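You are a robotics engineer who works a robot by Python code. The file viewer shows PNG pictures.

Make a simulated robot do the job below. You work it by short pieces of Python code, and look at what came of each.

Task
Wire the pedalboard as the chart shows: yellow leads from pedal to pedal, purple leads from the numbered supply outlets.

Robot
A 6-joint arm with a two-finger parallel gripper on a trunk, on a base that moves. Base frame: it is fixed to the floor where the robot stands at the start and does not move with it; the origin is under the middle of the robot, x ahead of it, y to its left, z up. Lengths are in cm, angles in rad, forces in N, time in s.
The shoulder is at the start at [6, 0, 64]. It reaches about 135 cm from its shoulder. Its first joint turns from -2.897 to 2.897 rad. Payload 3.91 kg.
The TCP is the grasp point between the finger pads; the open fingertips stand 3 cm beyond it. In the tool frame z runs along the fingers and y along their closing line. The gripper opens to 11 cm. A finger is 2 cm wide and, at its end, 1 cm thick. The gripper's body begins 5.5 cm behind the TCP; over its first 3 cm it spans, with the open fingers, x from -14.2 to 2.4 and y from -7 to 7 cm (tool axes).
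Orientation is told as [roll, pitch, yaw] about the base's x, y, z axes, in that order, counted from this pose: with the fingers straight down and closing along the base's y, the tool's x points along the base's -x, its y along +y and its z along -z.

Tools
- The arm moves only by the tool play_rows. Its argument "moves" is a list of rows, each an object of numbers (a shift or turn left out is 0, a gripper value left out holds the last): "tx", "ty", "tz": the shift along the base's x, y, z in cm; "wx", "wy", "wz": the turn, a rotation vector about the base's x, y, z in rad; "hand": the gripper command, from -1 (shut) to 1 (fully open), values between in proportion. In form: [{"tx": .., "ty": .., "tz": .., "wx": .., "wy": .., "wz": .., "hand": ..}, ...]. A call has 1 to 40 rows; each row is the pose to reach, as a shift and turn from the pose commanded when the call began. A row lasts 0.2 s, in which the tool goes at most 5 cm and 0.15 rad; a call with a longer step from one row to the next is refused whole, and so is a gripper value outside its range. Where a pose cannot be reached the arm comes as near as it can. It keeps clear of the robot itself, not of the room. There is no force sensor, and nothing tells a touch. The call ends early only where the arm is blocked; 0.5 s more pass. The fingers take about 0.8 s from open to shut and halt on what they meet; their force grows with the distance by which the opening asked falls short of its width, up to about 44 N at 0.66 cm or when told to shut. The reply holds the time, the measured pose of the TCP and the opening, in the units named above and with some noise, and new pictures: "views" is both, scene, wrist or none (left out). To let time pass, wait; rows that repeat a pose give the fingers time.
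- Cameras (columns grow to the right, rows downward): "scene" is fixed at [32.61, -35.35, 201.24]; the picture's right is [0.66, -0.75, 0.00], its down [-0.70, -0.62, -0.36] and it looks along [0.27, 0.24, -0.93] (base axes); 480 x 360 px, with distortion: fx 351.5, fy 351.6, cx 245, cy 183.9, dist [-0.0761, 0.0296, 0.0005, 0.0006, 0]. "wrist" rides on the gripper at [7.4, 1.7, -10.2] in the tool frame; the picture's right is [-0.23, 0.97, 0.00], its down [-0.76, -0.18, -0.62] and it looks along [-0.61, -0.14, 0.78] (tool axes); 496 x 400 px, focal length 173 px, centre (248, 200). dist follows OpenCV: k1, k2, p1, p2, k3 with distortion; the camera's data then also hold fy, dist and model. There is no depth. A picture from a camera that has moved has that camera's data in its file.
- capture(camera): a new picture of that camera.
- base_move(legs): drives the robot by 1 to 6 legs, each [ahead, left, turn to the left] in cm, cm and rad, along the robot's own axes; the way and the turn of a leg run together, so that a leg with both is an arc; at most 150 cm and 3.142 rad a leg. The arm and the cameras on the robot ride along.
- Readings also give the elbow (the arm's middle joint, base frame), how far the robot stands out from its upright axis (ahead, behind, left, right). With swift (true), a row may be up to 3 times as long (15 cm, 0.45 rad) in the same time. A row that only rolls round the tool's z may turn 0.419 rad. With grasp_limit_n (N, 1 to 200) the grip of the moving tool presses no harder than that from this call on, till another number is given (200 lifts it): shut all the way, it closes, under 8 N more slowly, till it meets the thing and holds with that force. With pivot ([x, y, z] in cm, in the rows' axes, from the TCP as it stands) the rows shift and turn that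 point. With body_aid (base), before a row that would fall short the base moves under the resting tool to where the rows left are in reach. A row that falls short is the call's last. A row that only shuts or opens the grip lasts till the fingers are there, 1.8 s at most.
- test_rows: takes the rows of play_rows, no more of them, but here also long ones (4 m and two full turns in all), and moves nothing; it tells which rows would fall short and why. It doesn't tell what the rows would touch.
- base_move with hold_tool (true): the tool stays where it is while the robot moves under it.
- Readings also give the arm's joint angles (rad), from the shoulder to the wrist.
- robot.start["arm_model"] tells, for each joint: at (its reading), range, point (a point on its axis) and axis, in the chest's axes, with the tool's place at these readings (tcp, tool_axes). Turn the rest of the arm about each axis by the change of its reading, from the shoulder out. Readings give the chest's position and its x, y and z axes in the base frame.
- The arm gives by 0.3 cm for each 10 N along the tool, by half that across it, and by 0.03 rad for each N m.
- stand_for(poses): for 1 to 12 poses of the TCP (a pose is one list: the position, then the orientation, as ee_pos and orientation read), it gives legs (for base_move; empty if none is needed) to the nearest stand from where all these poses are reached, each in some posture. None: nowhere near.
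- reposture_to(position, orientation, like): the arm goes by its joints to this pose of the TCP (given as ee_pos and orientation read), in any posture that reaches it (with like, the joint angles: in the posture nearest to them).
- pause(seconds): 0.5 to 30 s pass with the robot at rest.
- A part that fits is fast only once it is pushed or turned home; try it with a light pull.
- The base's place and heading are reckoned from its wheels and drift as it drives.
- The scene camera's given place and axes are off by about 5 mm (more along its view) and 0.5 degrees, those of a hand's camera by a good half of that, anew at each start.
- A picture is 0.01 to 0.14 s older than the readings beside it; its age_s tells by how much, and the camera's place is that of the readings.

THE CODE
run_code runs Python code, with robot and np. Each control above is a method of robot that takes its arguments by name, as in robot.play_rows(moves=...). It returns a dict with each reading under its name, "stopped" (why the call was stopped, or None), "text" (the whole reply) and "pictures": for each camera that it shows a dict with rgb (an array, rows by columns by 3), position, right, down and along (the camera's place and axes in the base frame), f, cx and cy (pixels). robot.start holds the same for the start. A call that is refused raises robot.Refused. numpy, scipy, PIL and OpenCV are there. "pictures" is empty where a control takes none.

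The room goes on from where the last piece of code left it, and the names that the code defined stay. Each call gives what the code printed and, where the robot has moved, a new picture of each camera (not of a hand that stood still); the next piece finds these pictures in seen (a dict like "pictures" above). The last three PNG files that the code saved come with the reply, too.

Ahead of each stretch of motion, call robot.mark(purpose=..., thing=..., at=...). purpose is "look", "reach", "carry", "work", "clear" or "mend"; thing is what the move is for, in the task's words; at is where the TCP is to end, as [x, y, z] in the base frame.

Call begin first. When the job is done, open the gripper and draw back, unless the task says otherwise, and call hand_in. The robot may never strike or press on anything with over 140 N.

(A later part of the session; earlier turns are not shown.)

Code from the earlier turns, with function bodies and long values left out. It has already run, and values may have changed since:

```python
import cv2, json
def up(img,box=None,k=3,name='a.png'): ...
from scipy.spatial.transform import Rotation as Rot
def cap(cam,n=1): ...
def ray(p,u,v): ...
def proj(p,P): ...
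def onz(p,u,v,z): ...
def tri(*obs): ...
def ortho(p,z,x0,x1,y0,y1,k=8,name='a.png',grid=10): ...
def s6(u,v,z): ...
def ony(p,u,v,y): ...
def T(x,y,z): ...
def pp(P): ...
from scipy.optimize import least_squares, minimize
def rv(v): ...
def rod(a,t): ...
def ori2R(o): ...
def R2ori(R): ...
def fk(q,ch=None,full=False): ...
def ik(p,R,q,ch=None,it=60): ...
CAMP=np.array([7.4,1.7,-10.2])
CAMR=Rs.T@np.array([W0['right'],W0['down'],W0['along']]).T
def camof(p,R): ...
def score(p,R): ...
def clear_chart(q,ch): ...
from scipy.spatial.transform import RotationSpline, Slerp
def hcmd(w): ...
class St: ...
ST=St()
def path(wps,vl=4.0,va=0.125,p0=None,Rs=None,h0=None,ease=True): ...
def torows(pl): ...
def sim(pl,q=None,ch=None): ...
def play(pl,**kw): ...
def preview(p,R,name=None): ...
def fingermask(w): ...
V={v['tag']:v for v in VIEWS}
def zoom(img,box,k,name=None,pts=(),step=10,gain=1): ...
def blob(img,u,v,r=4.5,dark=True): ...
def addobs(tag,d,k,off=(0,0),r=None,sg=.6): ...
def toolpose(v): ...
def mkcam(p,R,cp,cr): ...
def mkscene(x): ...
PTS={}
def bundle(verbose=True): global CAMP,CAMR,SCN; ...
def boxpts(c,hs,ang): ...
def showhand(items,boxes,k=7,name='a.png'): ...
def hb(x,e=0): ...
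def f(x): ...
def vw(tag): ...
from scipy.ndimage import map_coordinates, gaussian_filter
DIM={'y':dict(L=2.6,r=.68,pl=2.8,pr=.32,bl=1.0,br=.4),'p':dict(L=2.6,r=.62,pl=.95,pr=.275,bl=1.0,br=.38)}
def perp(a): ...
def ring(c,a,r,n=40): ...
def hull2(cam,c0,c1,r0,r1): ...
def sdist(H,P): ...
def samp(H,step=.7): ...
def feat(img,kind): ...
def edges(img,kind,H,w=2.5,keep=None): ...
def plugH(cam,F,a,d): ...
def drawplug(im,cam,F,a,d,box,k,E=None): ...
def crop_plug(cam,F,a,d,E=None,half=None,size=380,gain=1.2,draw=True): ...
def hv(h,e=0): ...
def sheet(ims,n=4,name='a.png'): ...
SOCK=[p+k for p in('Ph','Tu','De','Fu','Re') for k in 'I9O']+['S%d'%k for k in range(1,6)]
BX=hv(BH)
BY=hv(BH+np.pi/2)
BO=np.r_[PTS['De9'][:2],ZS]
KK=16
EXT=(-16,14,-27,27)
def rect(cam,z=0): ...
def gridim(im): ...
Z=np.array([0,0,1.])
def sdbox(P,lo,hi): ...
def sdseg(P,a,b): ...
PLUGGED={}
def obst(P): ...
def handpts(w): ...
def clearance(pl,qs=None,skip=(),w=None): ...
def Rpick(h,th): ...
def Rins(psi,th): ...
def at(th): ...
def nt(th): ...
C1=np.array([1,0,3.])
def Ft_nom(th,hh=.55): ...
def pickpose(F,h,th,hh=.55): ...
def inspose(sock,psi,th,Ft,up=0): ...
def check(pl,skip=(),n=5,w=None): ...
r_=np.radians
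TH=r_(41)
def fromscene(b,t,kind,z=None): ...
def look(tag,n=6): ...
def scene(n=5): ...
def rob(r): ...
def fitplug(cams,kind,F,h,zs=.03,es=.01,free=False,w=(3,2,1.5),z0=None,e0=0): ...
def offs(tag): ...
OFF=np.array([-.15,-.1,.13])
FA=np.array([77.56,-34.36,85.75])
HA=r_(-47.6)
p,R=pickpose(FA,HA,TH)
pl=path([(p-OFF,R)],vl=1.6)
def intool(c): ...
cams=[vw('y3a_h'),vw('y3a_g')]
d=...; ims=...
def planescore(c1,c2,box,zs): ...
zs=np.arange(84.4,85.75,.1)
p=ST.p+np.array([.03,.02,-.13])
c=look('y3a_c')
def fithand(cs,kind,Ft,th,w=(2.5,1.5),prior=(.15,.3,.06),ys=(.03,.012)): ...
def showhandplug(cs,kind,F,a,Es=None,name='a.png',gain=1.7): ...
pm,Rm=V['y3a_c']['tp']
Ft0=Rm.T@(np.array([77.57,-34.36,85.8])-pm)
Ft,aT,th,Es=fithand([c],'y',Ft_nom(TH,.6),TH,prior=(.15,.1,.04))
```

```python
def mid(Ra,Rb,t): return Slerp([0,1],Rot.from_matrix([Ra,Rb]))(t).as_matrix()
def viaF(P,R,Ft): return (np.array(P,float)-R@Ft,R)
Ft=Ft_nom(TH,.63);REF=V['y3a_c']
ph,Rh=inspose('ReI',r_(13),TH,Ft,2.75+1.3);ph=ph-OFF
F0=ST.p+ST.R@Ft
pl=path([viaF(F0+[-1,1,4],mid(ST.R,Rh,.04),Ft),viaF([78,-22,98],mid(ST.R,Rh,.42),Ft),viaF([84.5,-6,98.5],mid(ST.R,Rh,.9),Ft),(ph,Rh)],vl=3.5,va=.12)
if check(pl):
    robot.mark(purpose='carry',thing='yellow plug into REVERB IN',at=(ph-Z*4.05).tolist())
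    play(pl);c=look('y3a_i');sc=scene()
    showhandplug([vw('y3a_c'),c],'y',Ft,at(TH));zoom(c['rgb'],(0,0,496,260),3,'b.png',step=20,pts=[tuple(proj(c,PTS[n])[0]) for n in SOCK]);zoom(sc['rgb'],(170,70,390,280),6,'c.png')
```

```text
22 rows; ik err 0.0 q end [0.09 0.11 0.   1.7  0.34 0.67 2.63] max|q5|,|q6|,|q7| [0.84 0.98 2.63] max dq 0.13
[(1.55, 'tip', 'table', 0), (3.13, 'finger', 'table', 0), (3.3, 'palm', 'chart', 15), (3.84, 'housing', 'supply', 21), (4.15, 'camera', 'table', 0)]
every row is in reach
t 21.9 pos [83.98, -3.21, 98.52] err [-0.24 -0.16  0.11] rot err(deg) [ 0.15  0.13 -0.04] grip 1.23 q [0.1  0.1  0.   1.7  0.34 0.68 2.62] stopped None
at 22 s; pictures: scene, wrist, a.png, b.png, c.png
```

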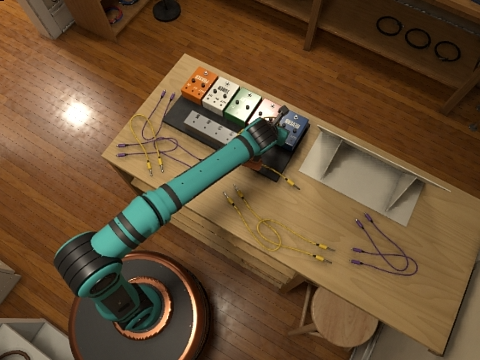

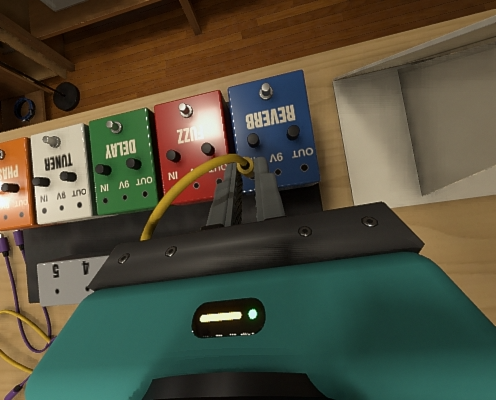

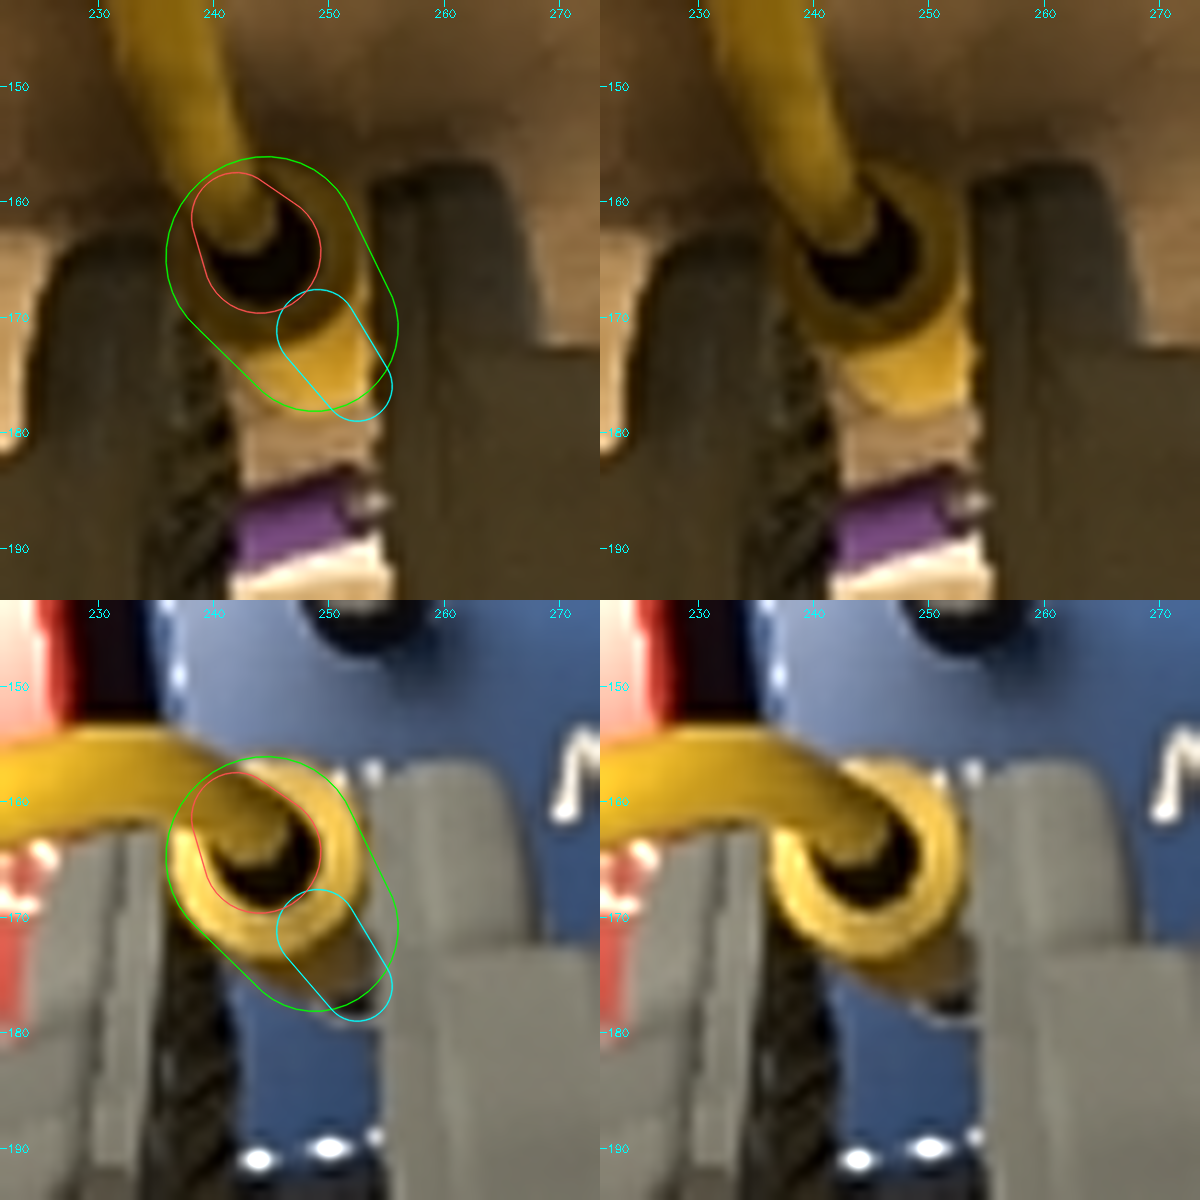

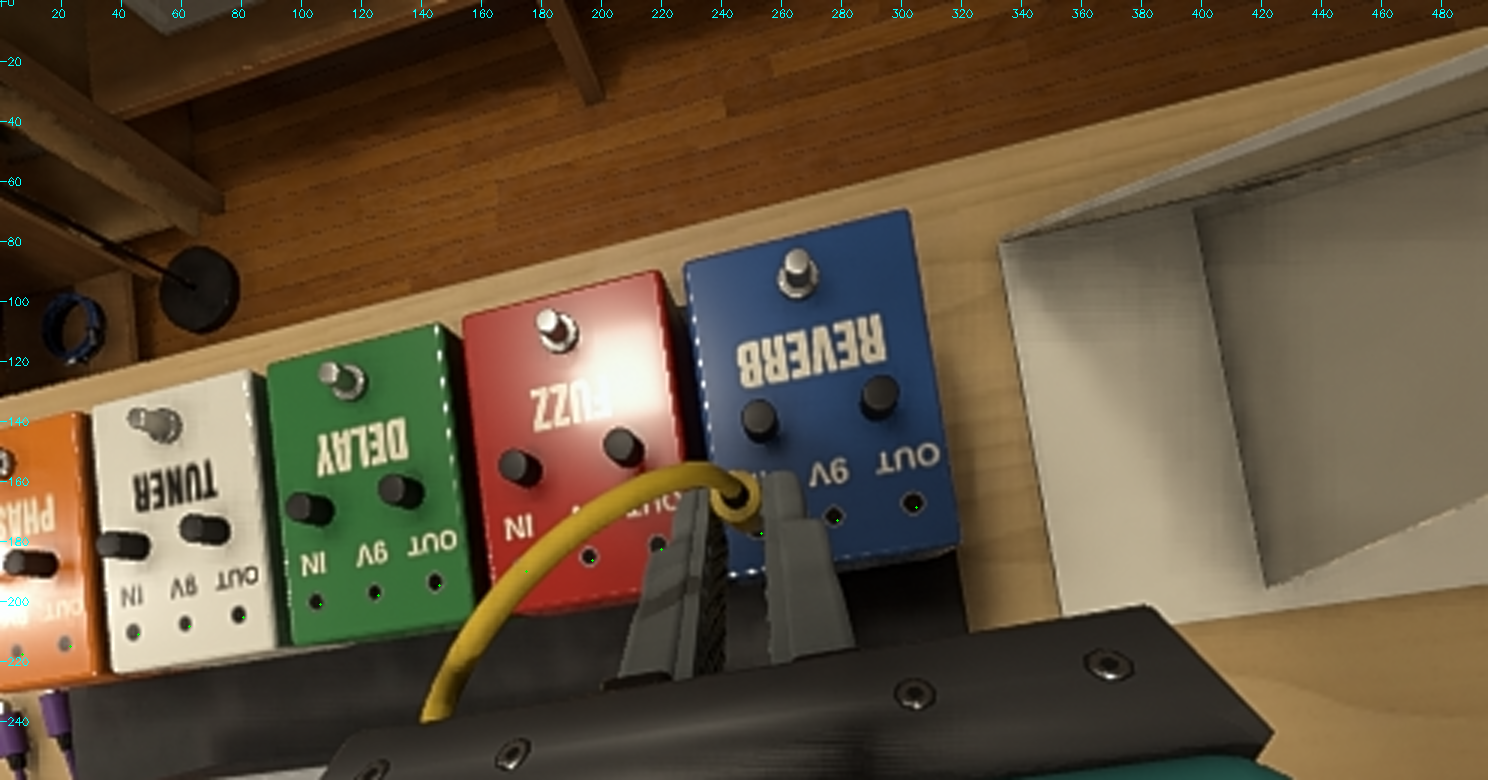

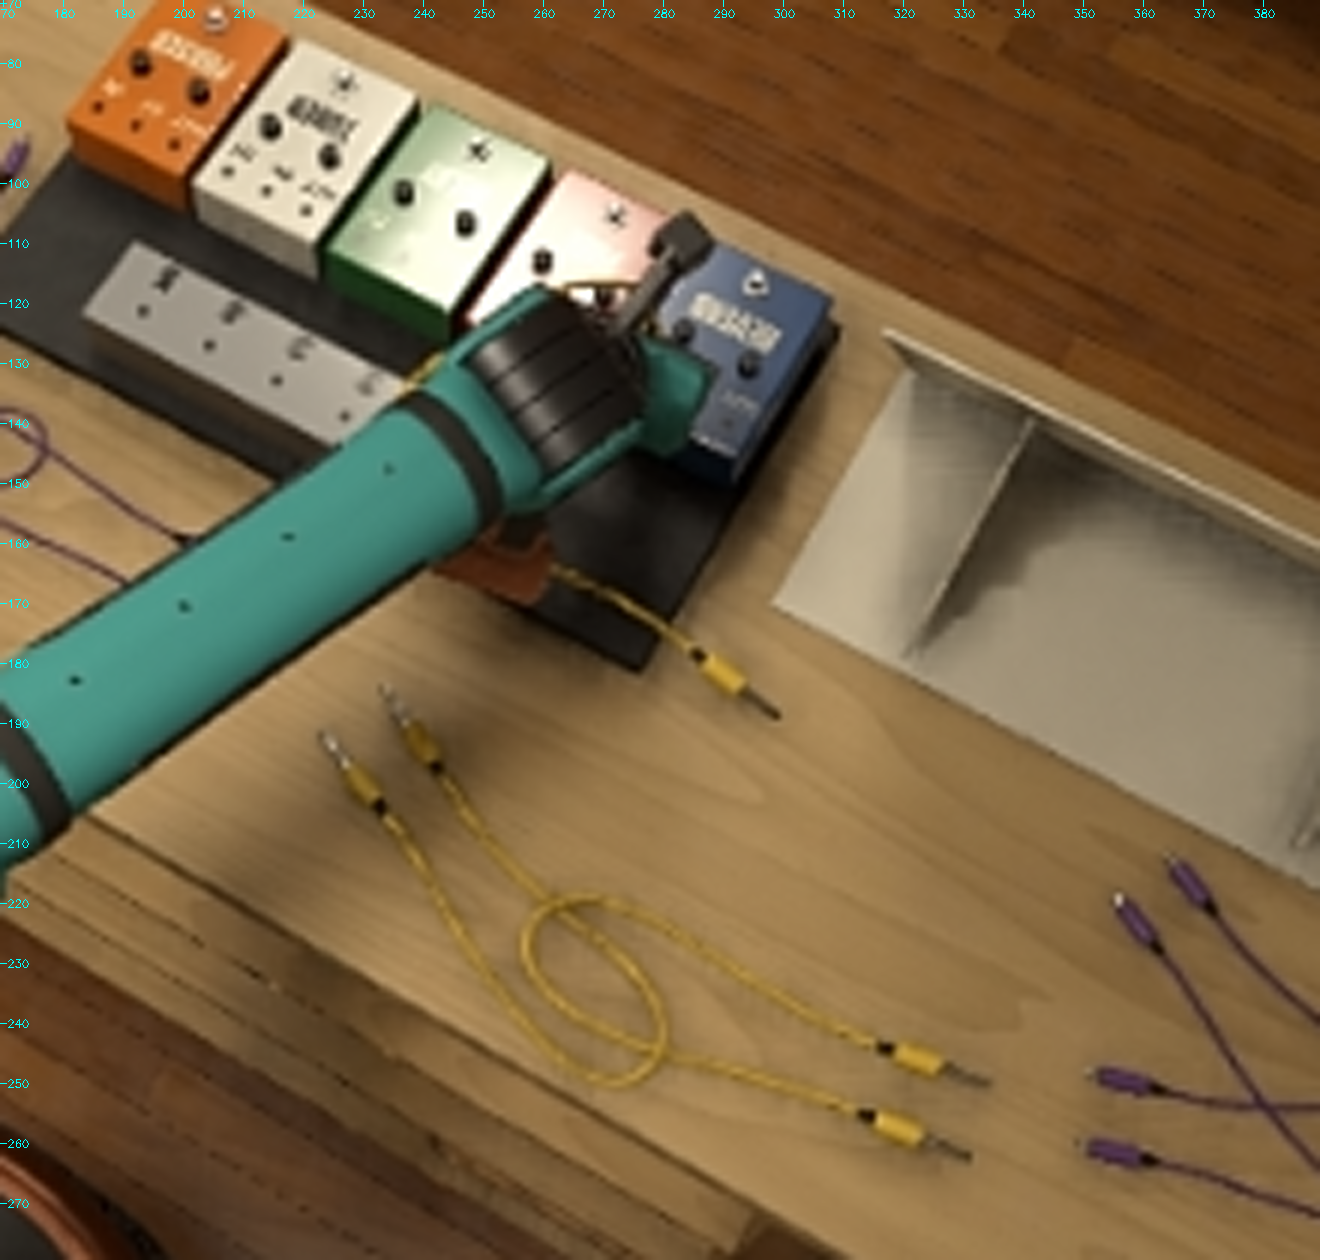

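```python
PY={'Ph':19.56,'Tu':9.78,'De':0,'Fu':-9.78,'Re':-19.56}
SY={'S1':-7.47,'S2':-2.68,'S3':2.1,'S4':6.89,'S5':11.67}
PATCH=[] # name, x', y', half x, half y
for n,y in PY.items():
    for k,dy in (('I',2.9),('9',0),('O',-2.9)):
        PATCH.append((n+k,0,y+dy,.75,.75));PATCH.append((n+k+'t',1.75,y+dy,.75,1.0))
    PATCH+= [(n+'n1',6.45,y+1.4,1.2,1.5),(n+'n2',6.45,y-1.4,1.2,1.5)]
for n,y in SY.items(): PATCH+=[(n,-11.05,y,.8,.8),(n+'t',-8.3,y,1.1,1.0)]
PATCH+=[('pw1',-10,-11,1.1,1.3),('pw2',-10,-13.2,1.1,1.3)]
def gray(im): return gaussian_filter(np.log(im.clip(1,255)[...,1]*.7+im.clip(1,255)[...,0]*.15+im.clip(1,255)[...,2]*.15+25),.8).astype(np.float32)
def pbox(pt,m=0):
    r=int(round((EXT[1]-pt[1])*KK));c=int(round((EXT[3]-pt[2])*KK));a=int(pt[3]*KK)+m;b=int(pt[4]*KK)+m;return (slice(r-a,r+a+1),slice(c-b,c+b+1)),r,c
TPL={}
def addtpl(cam,names):
    g=gray(rect(cam)[0])
    for pt in PATCH:
        if pt[0] in names: TPL.setdefault(pt[0],[]).append(g[pbox(pt)[0]].copy())
alln=[p[0] for p in PATCH]
addtpl(vw('C'),[n for n in alln if n[:2] in PY and n not in('PhIt','Phn1','De9')]+['S5','S4','S3','S1'])
addtpl(vw('A'),[n for n in alln if n[0] in 'Sp' or n in('PhI','PhO','Phn1','Phn2','PhIt')])
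addtpl(vw('D'),[n for n in alln if n[:2]=='Fu']+['De9','DeO','Ren1','Ren2'])
def localize(tag,verbose=True,thr=.86,learn=False):
    v=V[tag];p0,Rr=toolpose(v);x=np.zeros(6);mk=lambda x:dict(mkcam(p0+x[:3],rv(x[3:])@Rr,CAMP,CAMR),rgb=v['rgb'])
    for it in range(2):
        cam=mk(x);im,uv=rect(cam);g=gray(im);X=[];U=[];NM=[];m=6 if it==0 else 4
        for pt in PATCH:
            sl,r,c=pbox(pt,m);u=uv[sl]
            if pt[0] not in TPL or u.min()<1 or u[...,0].max()>494 or u[...,1].max()>398: continue
            best=None
            for t in TPL[pt[0]]:
                M=cv2.matchTemplate(g[sl],t,cv2.TM_CCOEFF_NORMED)
                if best is None or M.max()>best.max(): best=M
            M=best;i,j=np.unravel_index(M.argmax(),M.shape)
            if M[i,j]<thr or min(i,j)==0 or max(i,j)==2*m or g[pbox(pt)[0]].std()<.04: continue
            di=(M[i-1,j]-M[i+1,j])/(2*(M[i-1,j]-2*M[i,j]+M[i+1,j]));dj=(M[i,j-1]-M[i,j+1])/(2*(M[i,j-1]-2*M[i,j]+M[i,j+1]))
            P=BO+(EXT[1]-r/KK)*BX+(EXT[3]-c/KK)*BY;X.append(P);U.append(proj(cam,P-(i+di-m)/KK*BX-(j+dj-m)/KK*BY)[0]);NM.append(pt[0])
        if len(X)<3: print('localize: too few',NM);v['tp']=(p0,Rr);v['cam']=mkcam(p0,Rr,CAMP,CAMR);return v['tp']
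        X=np.array(X);U=np.array(U)
        f=lambda x:np.r_[rob((proj(mk(x),X)-U).ravel()/.2),x[:3]/.07,x[3:]/.0018]
        x=least_squares(f,x).x
    e=np.linalg.norm(proj(mk(x),X)-U,axis=1);v['tp']=(p0+x[:3],rv(x[3:])@Rr);v['cam']=mkcam(*v['tp'],CAMP,CAMR)
    if verbose: print('loc',tag,len(X),'pts, median err',np.median(e).round(2),'corr',x[:3],np.degrees(x[3:]),'actual-cmd',offs(tag)[0],np.degrees(offs(tag)[1]))
    if learn: addtpl(vw(tag),[n for n,ee in zip(NM,e) if ee<.3 and len(TPL[n])<4])
    return v['tp']
localize('y3a_i',learn=True)
def fithand(cs,kind,Ft,th,w=(2.5,1.5),prior=(.15,.3,.06),ys=(.03,.012),umax=None):
    d=DIM[kind];cs=[intool(c) for c in cs];umax=umax or (252.4 if kind=='y' else 251.8)
    def un(x): t=th+x[2];a=at(t)+np.array([0,x[4],0]);return Ft+x[0]*nt(th)+x[1]*at(th)+np.array([0,x[3],0]),a/np.linalg.norm(a),d
    x=np.zeros(5)
    for ww in w:
        Es=[edges(c['rgb'],kind,plugH(c,*un(x)),ww,keep=lambda E:E[:,0]<umax) for c in cs]
        def f(x):
            return np.concatenate([rob(sdist(plugH(c,*un(x)),E)/.4)*wt*.5 for c,(E,wt) in zip(cs,Es) if len(E)]+[x/np.array([*prior,*ys])])
        x=least_squares(f,x).x
    F,a,_=un(x);dd=F-C1;t=th+x[2]
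    print('in hand: theta',np.degrees(t).round(1),'h',(dd@nt(t)).round(3),'s',(dd@at(t)).round(3),'y',F[1].round(3),'yaw',np.degrees(x[4]).round(1),'tip',F+a*d['pl'])
    return F,a,t,Es
DIM['y'].update(L=2.55,r=.64)
for t in('y3a_c','y3a_i'): Ft_,aT,th,Es=fithand([vw(t)],'y',Ft,TH,prior=(.15,.15,.06))
cs=[vw('y3a_c'),vw('y3a_i')];Ft_,aT,th,Es=fithand(cs,'y',Ft,TH,prior=(.15,.15,.06));showhandplug(cs,'y',Ft_,aT,Es)
p,R=V['y3a_i']['tp'];print('tip-socket',p+R@(Ft_+aT*2.75)-PTS['ReI'],'axis',R@aT)
```

```text
loc y3a_i 28 pts, median err 0.1 corr [-0.13 -0.08 -0.07] [-0.1  -0.02 -0.03] actual-cmd [-0.35 -0.29  0.14] [ 0.09  0.08 -0.04]
in hand: theta 41.6 h 0.635 s 1.636 y 0.0 yaw -0.1 tip [-2.39 -0.01  5.86]
in hand: theta 39.3 h 0.607 s 1.582 y 0.013 yaw -0.1 tip [-2.21  0.01  5.97]
in hand: theta 41.4 h 0.633 s 1.634 y 0.015 yaw -0.1 tip [-2.37  0.01  5.87]
tip-socket [-0.24 -0.2   1.29] axis [-0.01  0.   -1.  ]
at 22 s; pictures: a.png
```

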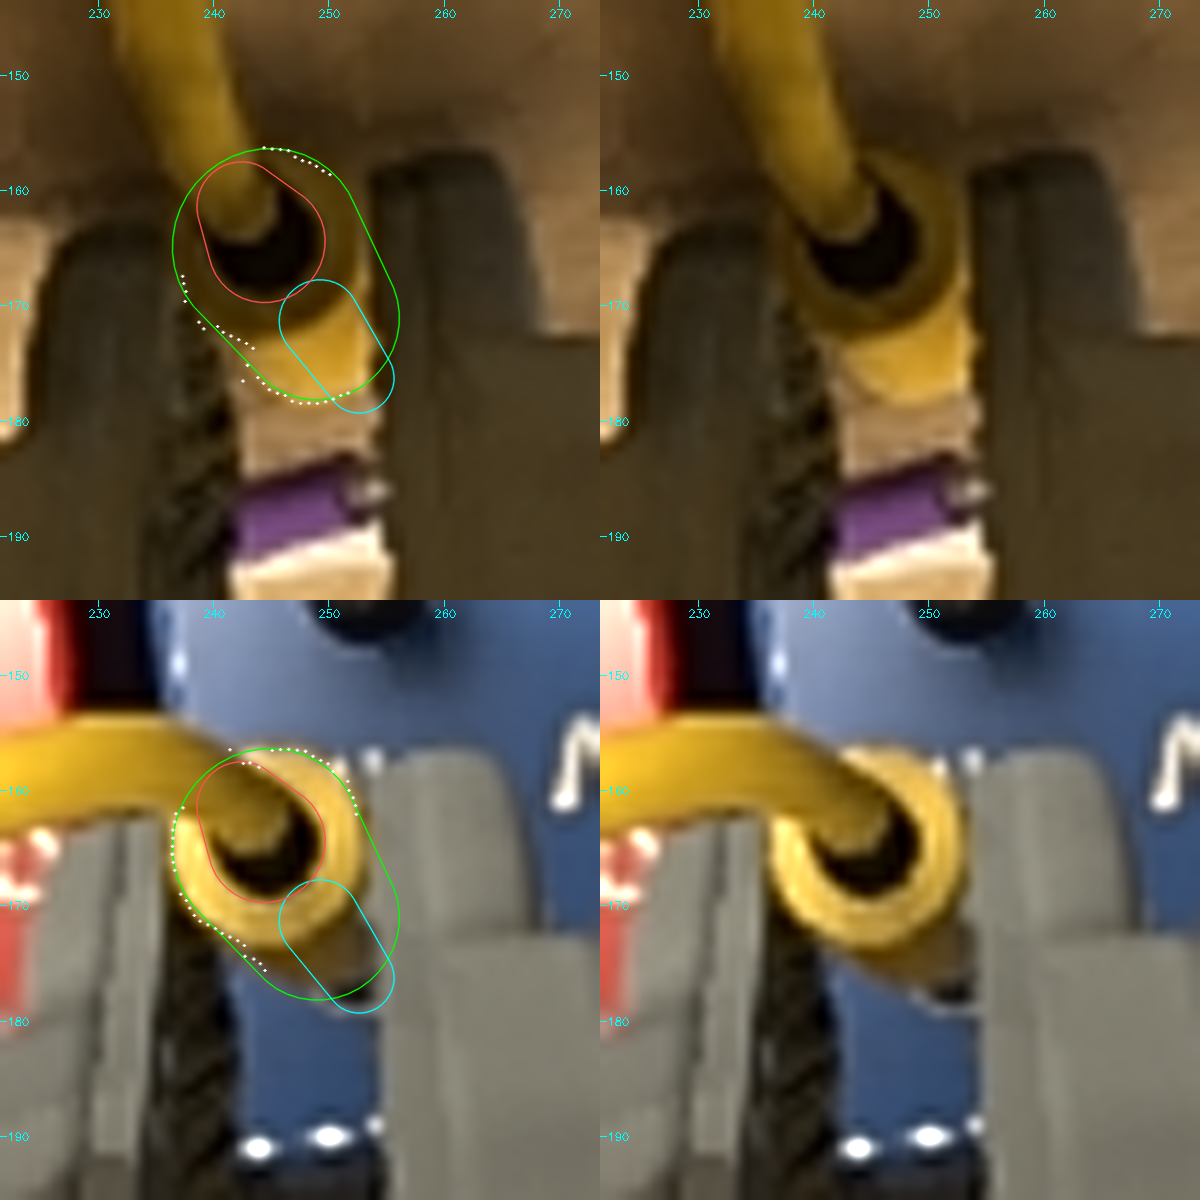

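```python
class G: pass
G.kind='y';G.th=r_(40.6);G.Ft=C1+.62*nt(G.th)+1.61*at(G.th)+[0,.01,0];G.sock='ReI'
def aim(tag,depth):
    """commanded position that puts the tip at this depth in the socket, by the offset seen in picture tag"""
    p,R=V[tag]['tp'];tip=p+R@(G.Ft+at(G.th)*DIM[G.kind]['pl'])
    return V[tag]['cmd'][0]+(PTS[G.sock]-Z*depth-tip)
def state(tag,n=4,show=True):
    c=look(tag,n);p,R=localize(tag);tip=p+R@(G.Ft+at(G.th)*DIM[G.kind]['pl'])-PTS[G.sock]
    print(tag,'tip-socket',tip,'face over top',(tip[2]+DIM[G.kind]['pl']).round(2))
    return vw(tag)
def line(ps,h=None): return [(np.array(p,float),ST.R.copy(),ST.h if h is None else h) for p in ps]
robot.mark(purpose='work',thing='yellow plug into REVERB IN',at=aim('y3a_i',2.75).tolist())
play(line([aim('y3a_i',z) for z in(-.8,-.4,-.1,.3,.7)]))
c=state('y3a_j');showhandplug([vw('y3a_i'),c],'y',G.Ft,at(G.th))
```

```text
t 23.4 pos [84.16, -3.1, 96.67] err [-0.23 -0.23  0.26] rot err(deg) [-0.28  0.26 -0.26] grip 1.24 q [0.09 0.11 0.   1.73 0.34 0.64 2.62] stopped None
loc y3a_j 29 pts, median err 0.04 corr [-0.15 -0.03 -0.13] [-0.05 -0.08  0.03] actual-cmd [-0.41 -0.27  0.11] [-0.31  0.1  -0.24]
y3a_j tip-socket [-0.06 -0.03 -0.73] face over top 2.02
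at 24 s; pictures: scene, wrist, a.png
```

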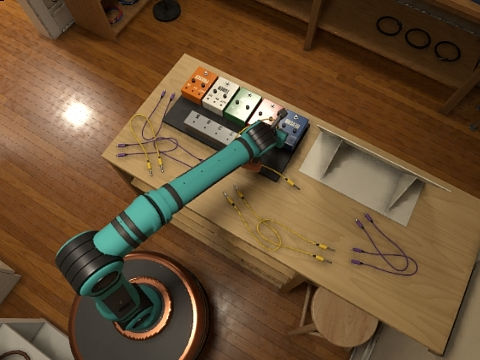

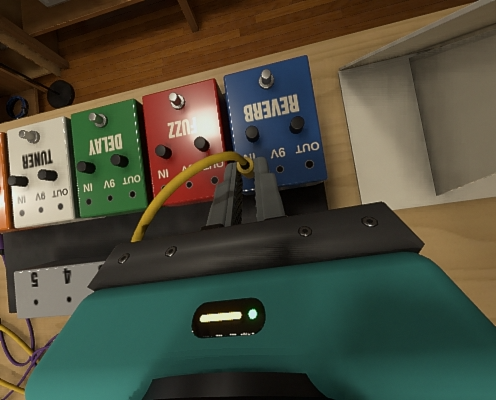

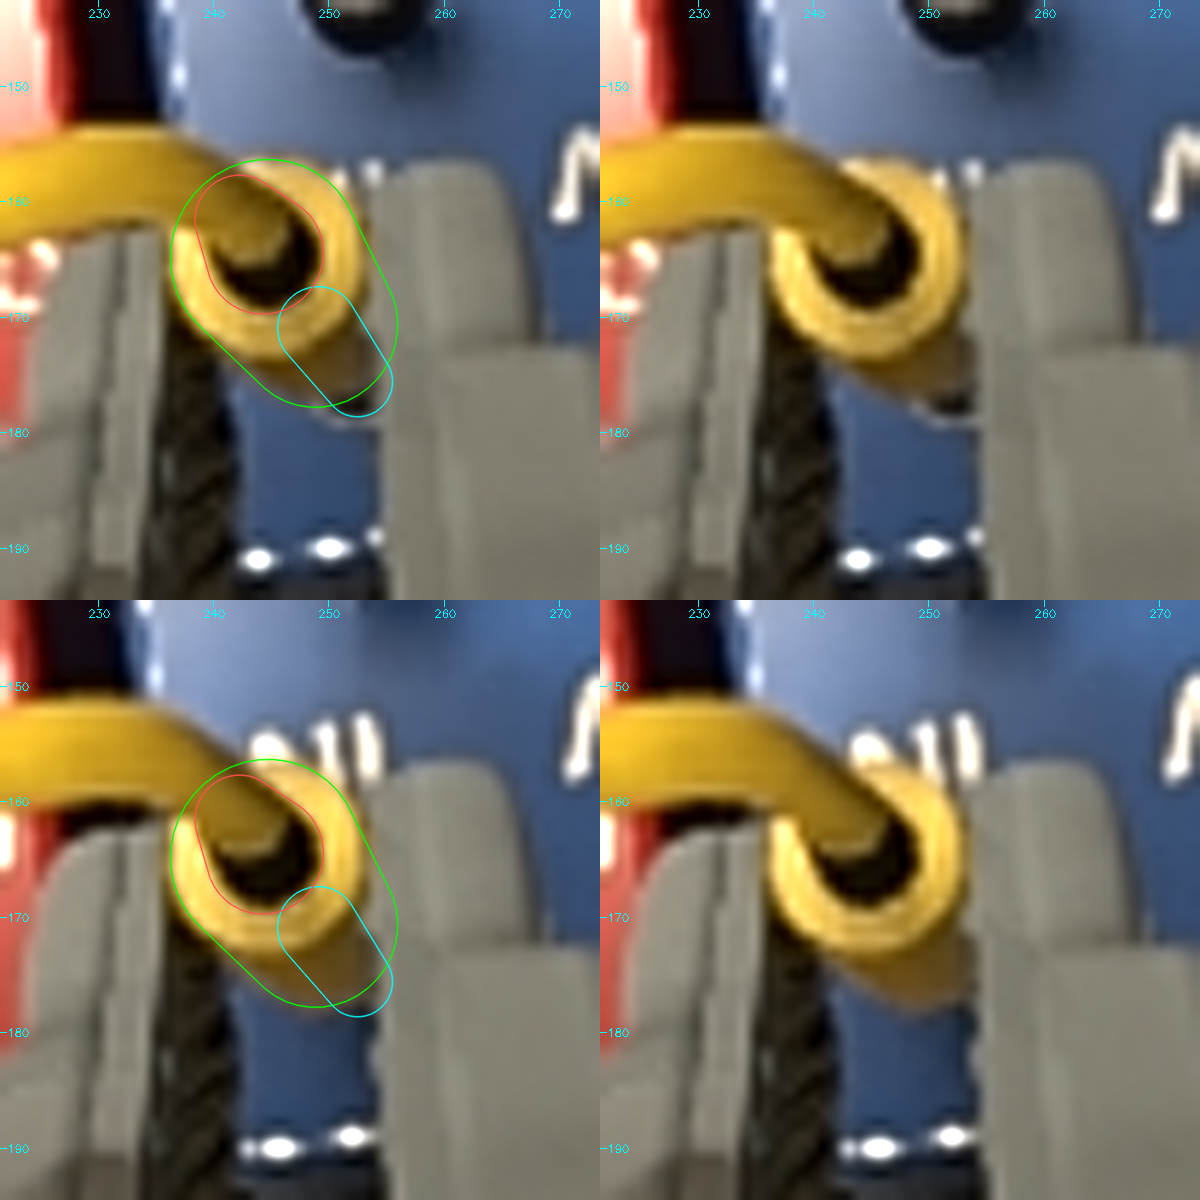

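```python
play(line([aim('y3a_i',z)+[.02,.01,0] for z in(1.4,2.1,2.7,3.1)]))
c=state('y3a_k');showhandplug([vw('y3a_j'),c],'y',G.Ft,at(G.th))
```

```text
t 24.7 pos [84.2, -3.19, 94.89] err [-0.21 -0.33  0.88] rot err(deg) [-0.11 -0.7  -0.36] grip 1.23 q [0.09 0.11 0.   1.76 0.37 0.59 2.59] stopped None
loc y3a_k 24 pts, median err 0.05 corr [-0.17  0.   -0.03] [-0.01  0.01  0.04] actual-cmd [-0.44 -0.29  0.89] [-0.08 -0.69 -0.29]
y3a_k tip-socket [ 0.01 -0.02 -2.32] face over top 0.43
at 25 s; pictures: scene, wrist, a.png
```

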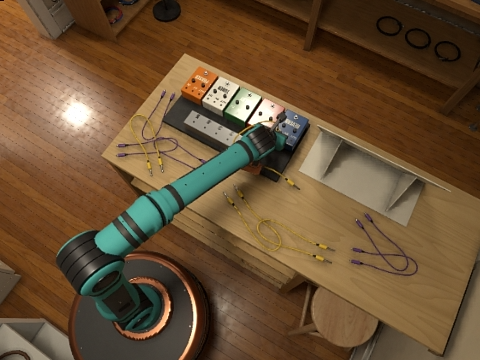

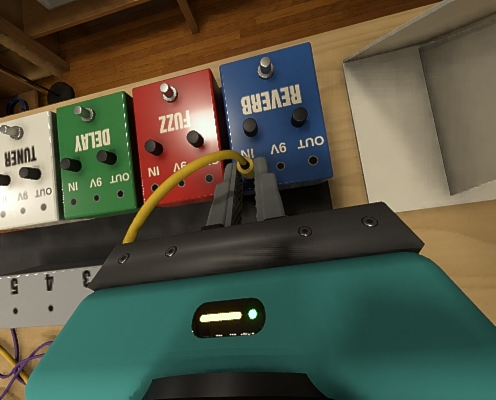

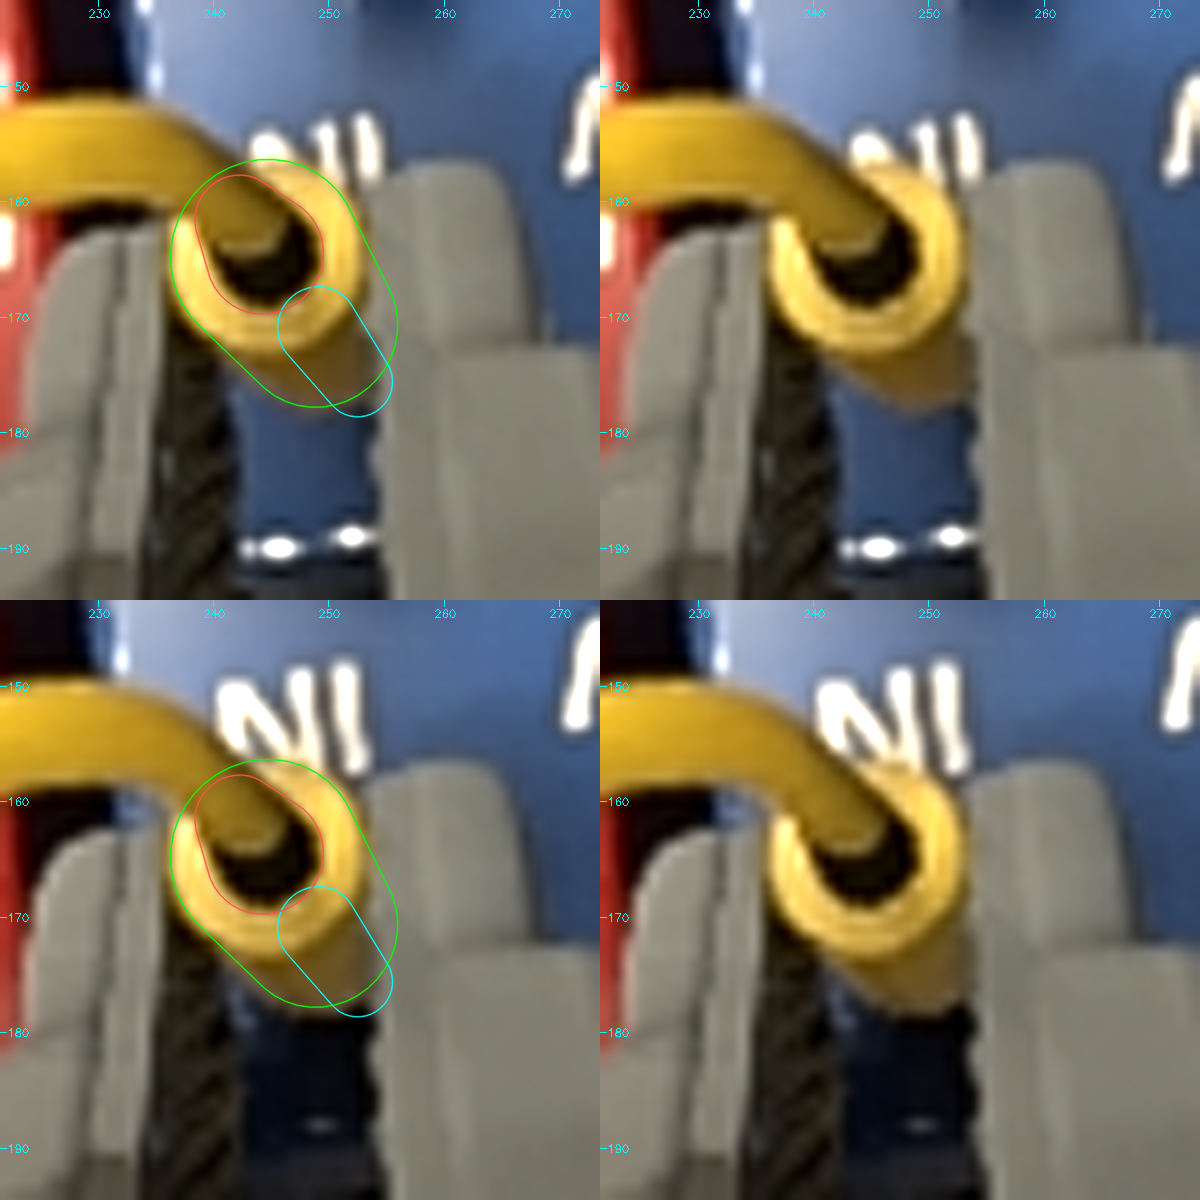

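```python
play(line([ST.p-Z*.2,ST.p-Z*.4]))
c=state('y3a_l');showhandplug([vw('y3a_k'),c],'y',G.Ft,at(G.th))
```

```text
t 25.3 pos [84.19, -3.19, 94.87] err [-0.22 -0.33  1.26] rot err(deg) [-0.01 -1.09 -0.25] grip 1.23 q [0.09 0.11 0.   1.76 0.38 0.58 2.58] stopped None
loc y3a_l 24 pts, median err 0.04 corr [-0.15 -0.01 -0.01] [ 0.    0.01 -0.03] actual-cmd [-0.45 -0.29  1.27] [-0.05 -1.12 -0.34]
y3a_l tip-socket [ 0.04 -0.02 -2.32] face over top 0.43
at 25 s; pictures: scene, wrist, a.png
```

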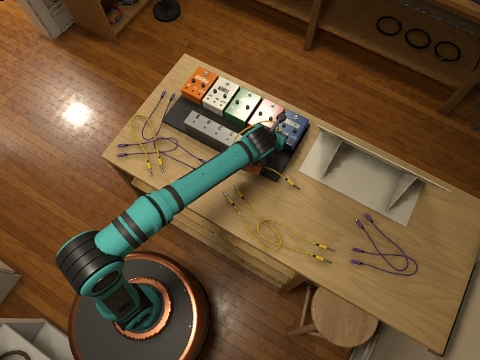

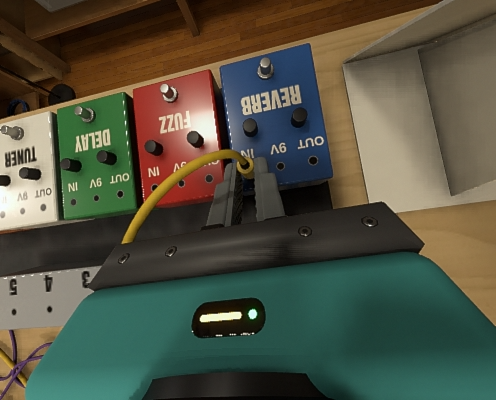

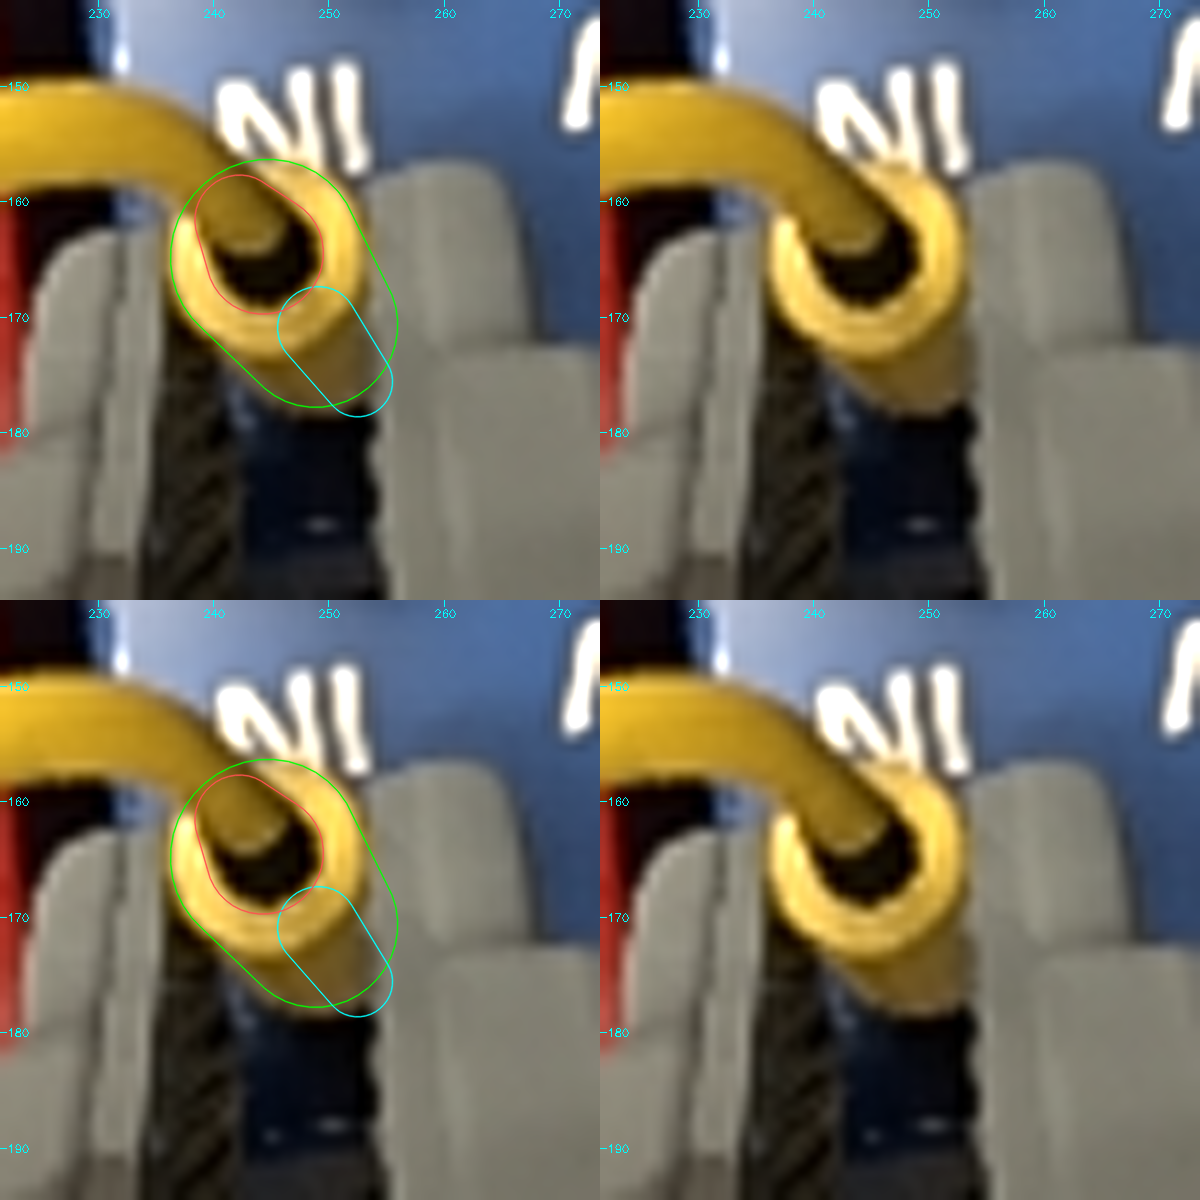

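```python
pn=ST.p+Z*1.15
play(line([ST.p+Z*.7,pn+Z*.17]))
c=state('y3a_m')
```

```text
t 26.0 pos [84.22, -3.09, 94.89] err [-0.19 -0.23 -0.04] rot err(deg) [-0.15 -0.12 -0.11] grip 1.23 q [0.09 0.11 0.   1.76 0.36 0.61 2.6 ] stopped None
loc y3a_m 25 pts, median err 0.06 corr [-0.15 -0.13 -0.05] [-0.02  0.01 -0.1 ] actual-cmd [-0.37 -0.28 -0.01] [-0.22 -0.15 -0.25]
y3a_m tip-socket [ 0.03 -0.02 -2.32] face over top 0.43
at 26 s; pictures: scene, wrist
```

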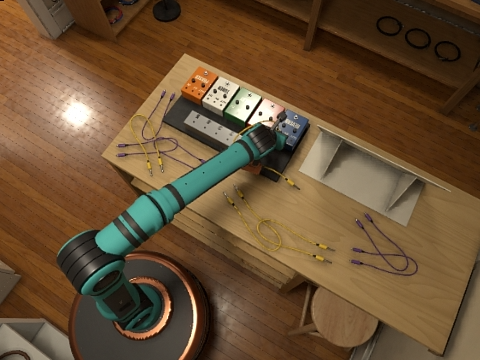

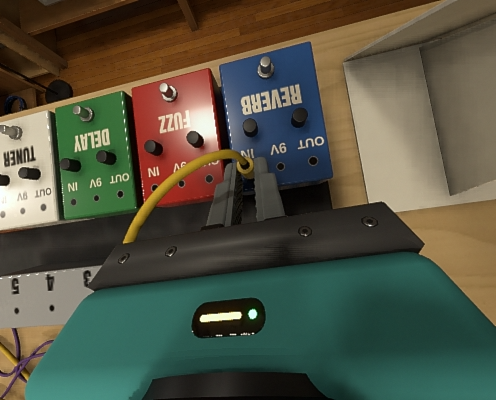

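```python
play(line([ST.p+Z*.12]))
c=state('y3a_n');sc=scene()
zoom(sc['rgb'],(240,130,340,210),12,'a.png');
```

```text
t 26.3 pos [84.23, -3.09, 94.9] err [-0.18 -0.23 -0.15] rot err(deg) [-0.15 -0.12 -0.11] grip 1.23 q [0.09 0.11 0.   1.75 0.36 0.61 2.6 ] stopped None
loc y3a_n 25 pts, median err 0.05 corr [-0.14 -0.12 -0.05] [-0.03  0.07 -0.09] actual-cmd [-0.36 -0.28 -0.12] [-0.24 -0.07 -0.26]
y3a_n tip-socket [ 0.03 -0.02 -2.32] face over top 0.43
at 26 s; pictures: scene, wrist, a.png
```

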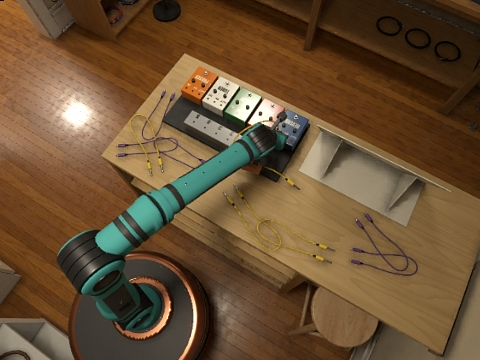

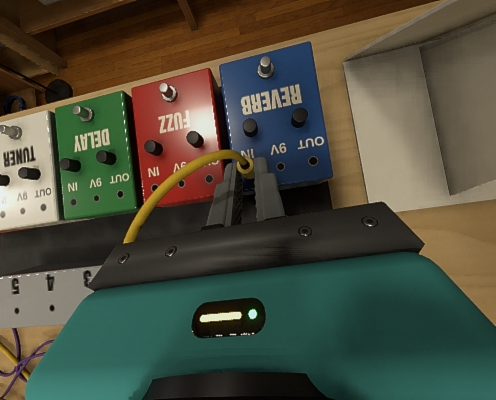

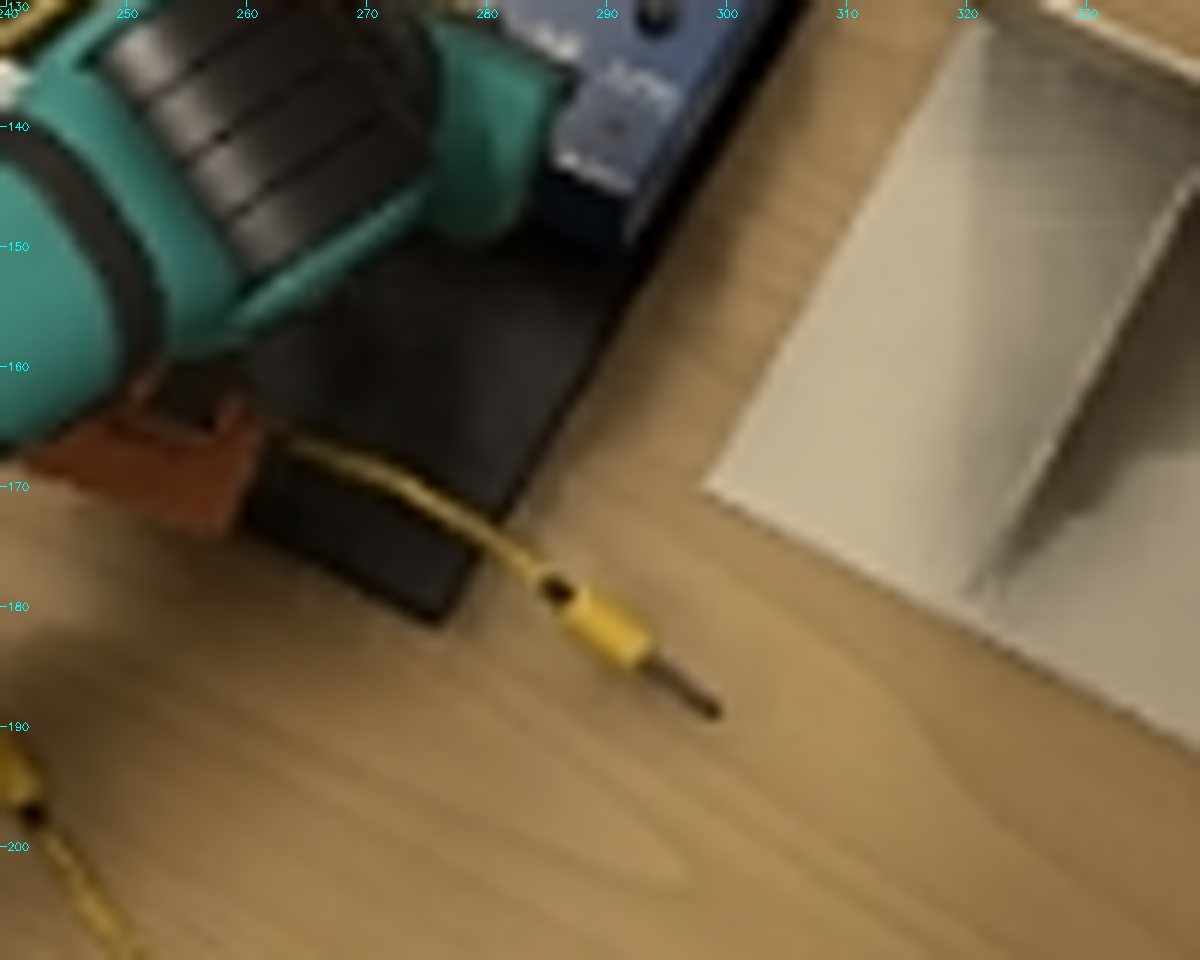

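```python
PLUGGED['ReI']='y'
ZP=85.78
FB,HB_=fromscene((284.9,177.9),(299.5,189.2),'y',86.0)
OFF=np.array([-.22,-.18,.13])
pg,Rg=pickpose(FB,HB_,r_(49));print(clearance([(pg,Rg,hcmd(2.8))],None)[:8])
def release(back=3.5,w=2.1):
    p=ST.p-Z*.22;zt=ST.R[:,2]
    return [(p,ST.R.copy(),ST.h),(p,ST.R.copy(),hcmd(w))],p,zt
pl0,p,zt=release()
hov=(pg+Z*6-hv(HB_)*.5-OFF,Rg,hcmd(2.8))
pl=pl0+path([(p-zt*3.5,ST.R,hcmd(2.2)),(p-zt*5+[-1,-3,4],mid(ST.R,Rg,.2),hcmd(2.8)),(np.array([77,-14,100.5]),mid(ST.R,Rg,.7)),hov],p0=p,h0=hcmd(2.1))
if check(pl,n=7):
    robot.mark(purpose='reach',thing='other plug of the yellow lead in REVERB IN',at=pg.tolist())
    play(pl);c=look('y3b_h');sc=scene()
    zoom(c['rgb'],(0,0,496,260),3,'b.png',step=20);zoom(sc['rgb'],(200,80,340,210),9,'c.png')
```

```text
len 6.57 of 6.3 F [ 76.63 -18.64  86.  ] heading -89.5
[(-1.48, 'camera', 'supply', 0), (0.32, 'tip', 'table', 0), (1.92, 'finger', 'board', 0), (2.11, 'tip', 'board', 0), (2.13, 'finger', 'table', 0), (2.15, 'palm', 'pedals', 0), (3.52, 'camera', 'board', 0), (4.11, 'camera', 'pedals', 0)]
20 rows; ik err 0.02 q end [ 0.02  0.21  0.    1.65 -0.74  1.33  1.74] max|q5|,|q6|,|q7| [0.74 1.36 2.6 ] max dq 0.11
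[(-0.16, 'tip', 'plugReI', 0), (0.48, 'finger', 'plugReI', 0), (0.59, 'tip', 'pedals', 0), (1.32, 'housing', 'supply', 0), (2.09, 'tip', 'knobs', 1), (2.41, 'finger', 'pedals', 1), (4.12, 'palm', 'chart', 10)]
every row is in reach
t 31.3 pos [76.61, -14.92, 94.34] err [-0.2   0.01  0.1 ] rot err(deg) [-0.14 -0.13 -0.01] grip 2.84 q [ 0.02  0.2   0.    1.66 -0.74  1.33  1.75] stopped None
at 31 s; pictures: scene, wrist, b.png, c.png
```

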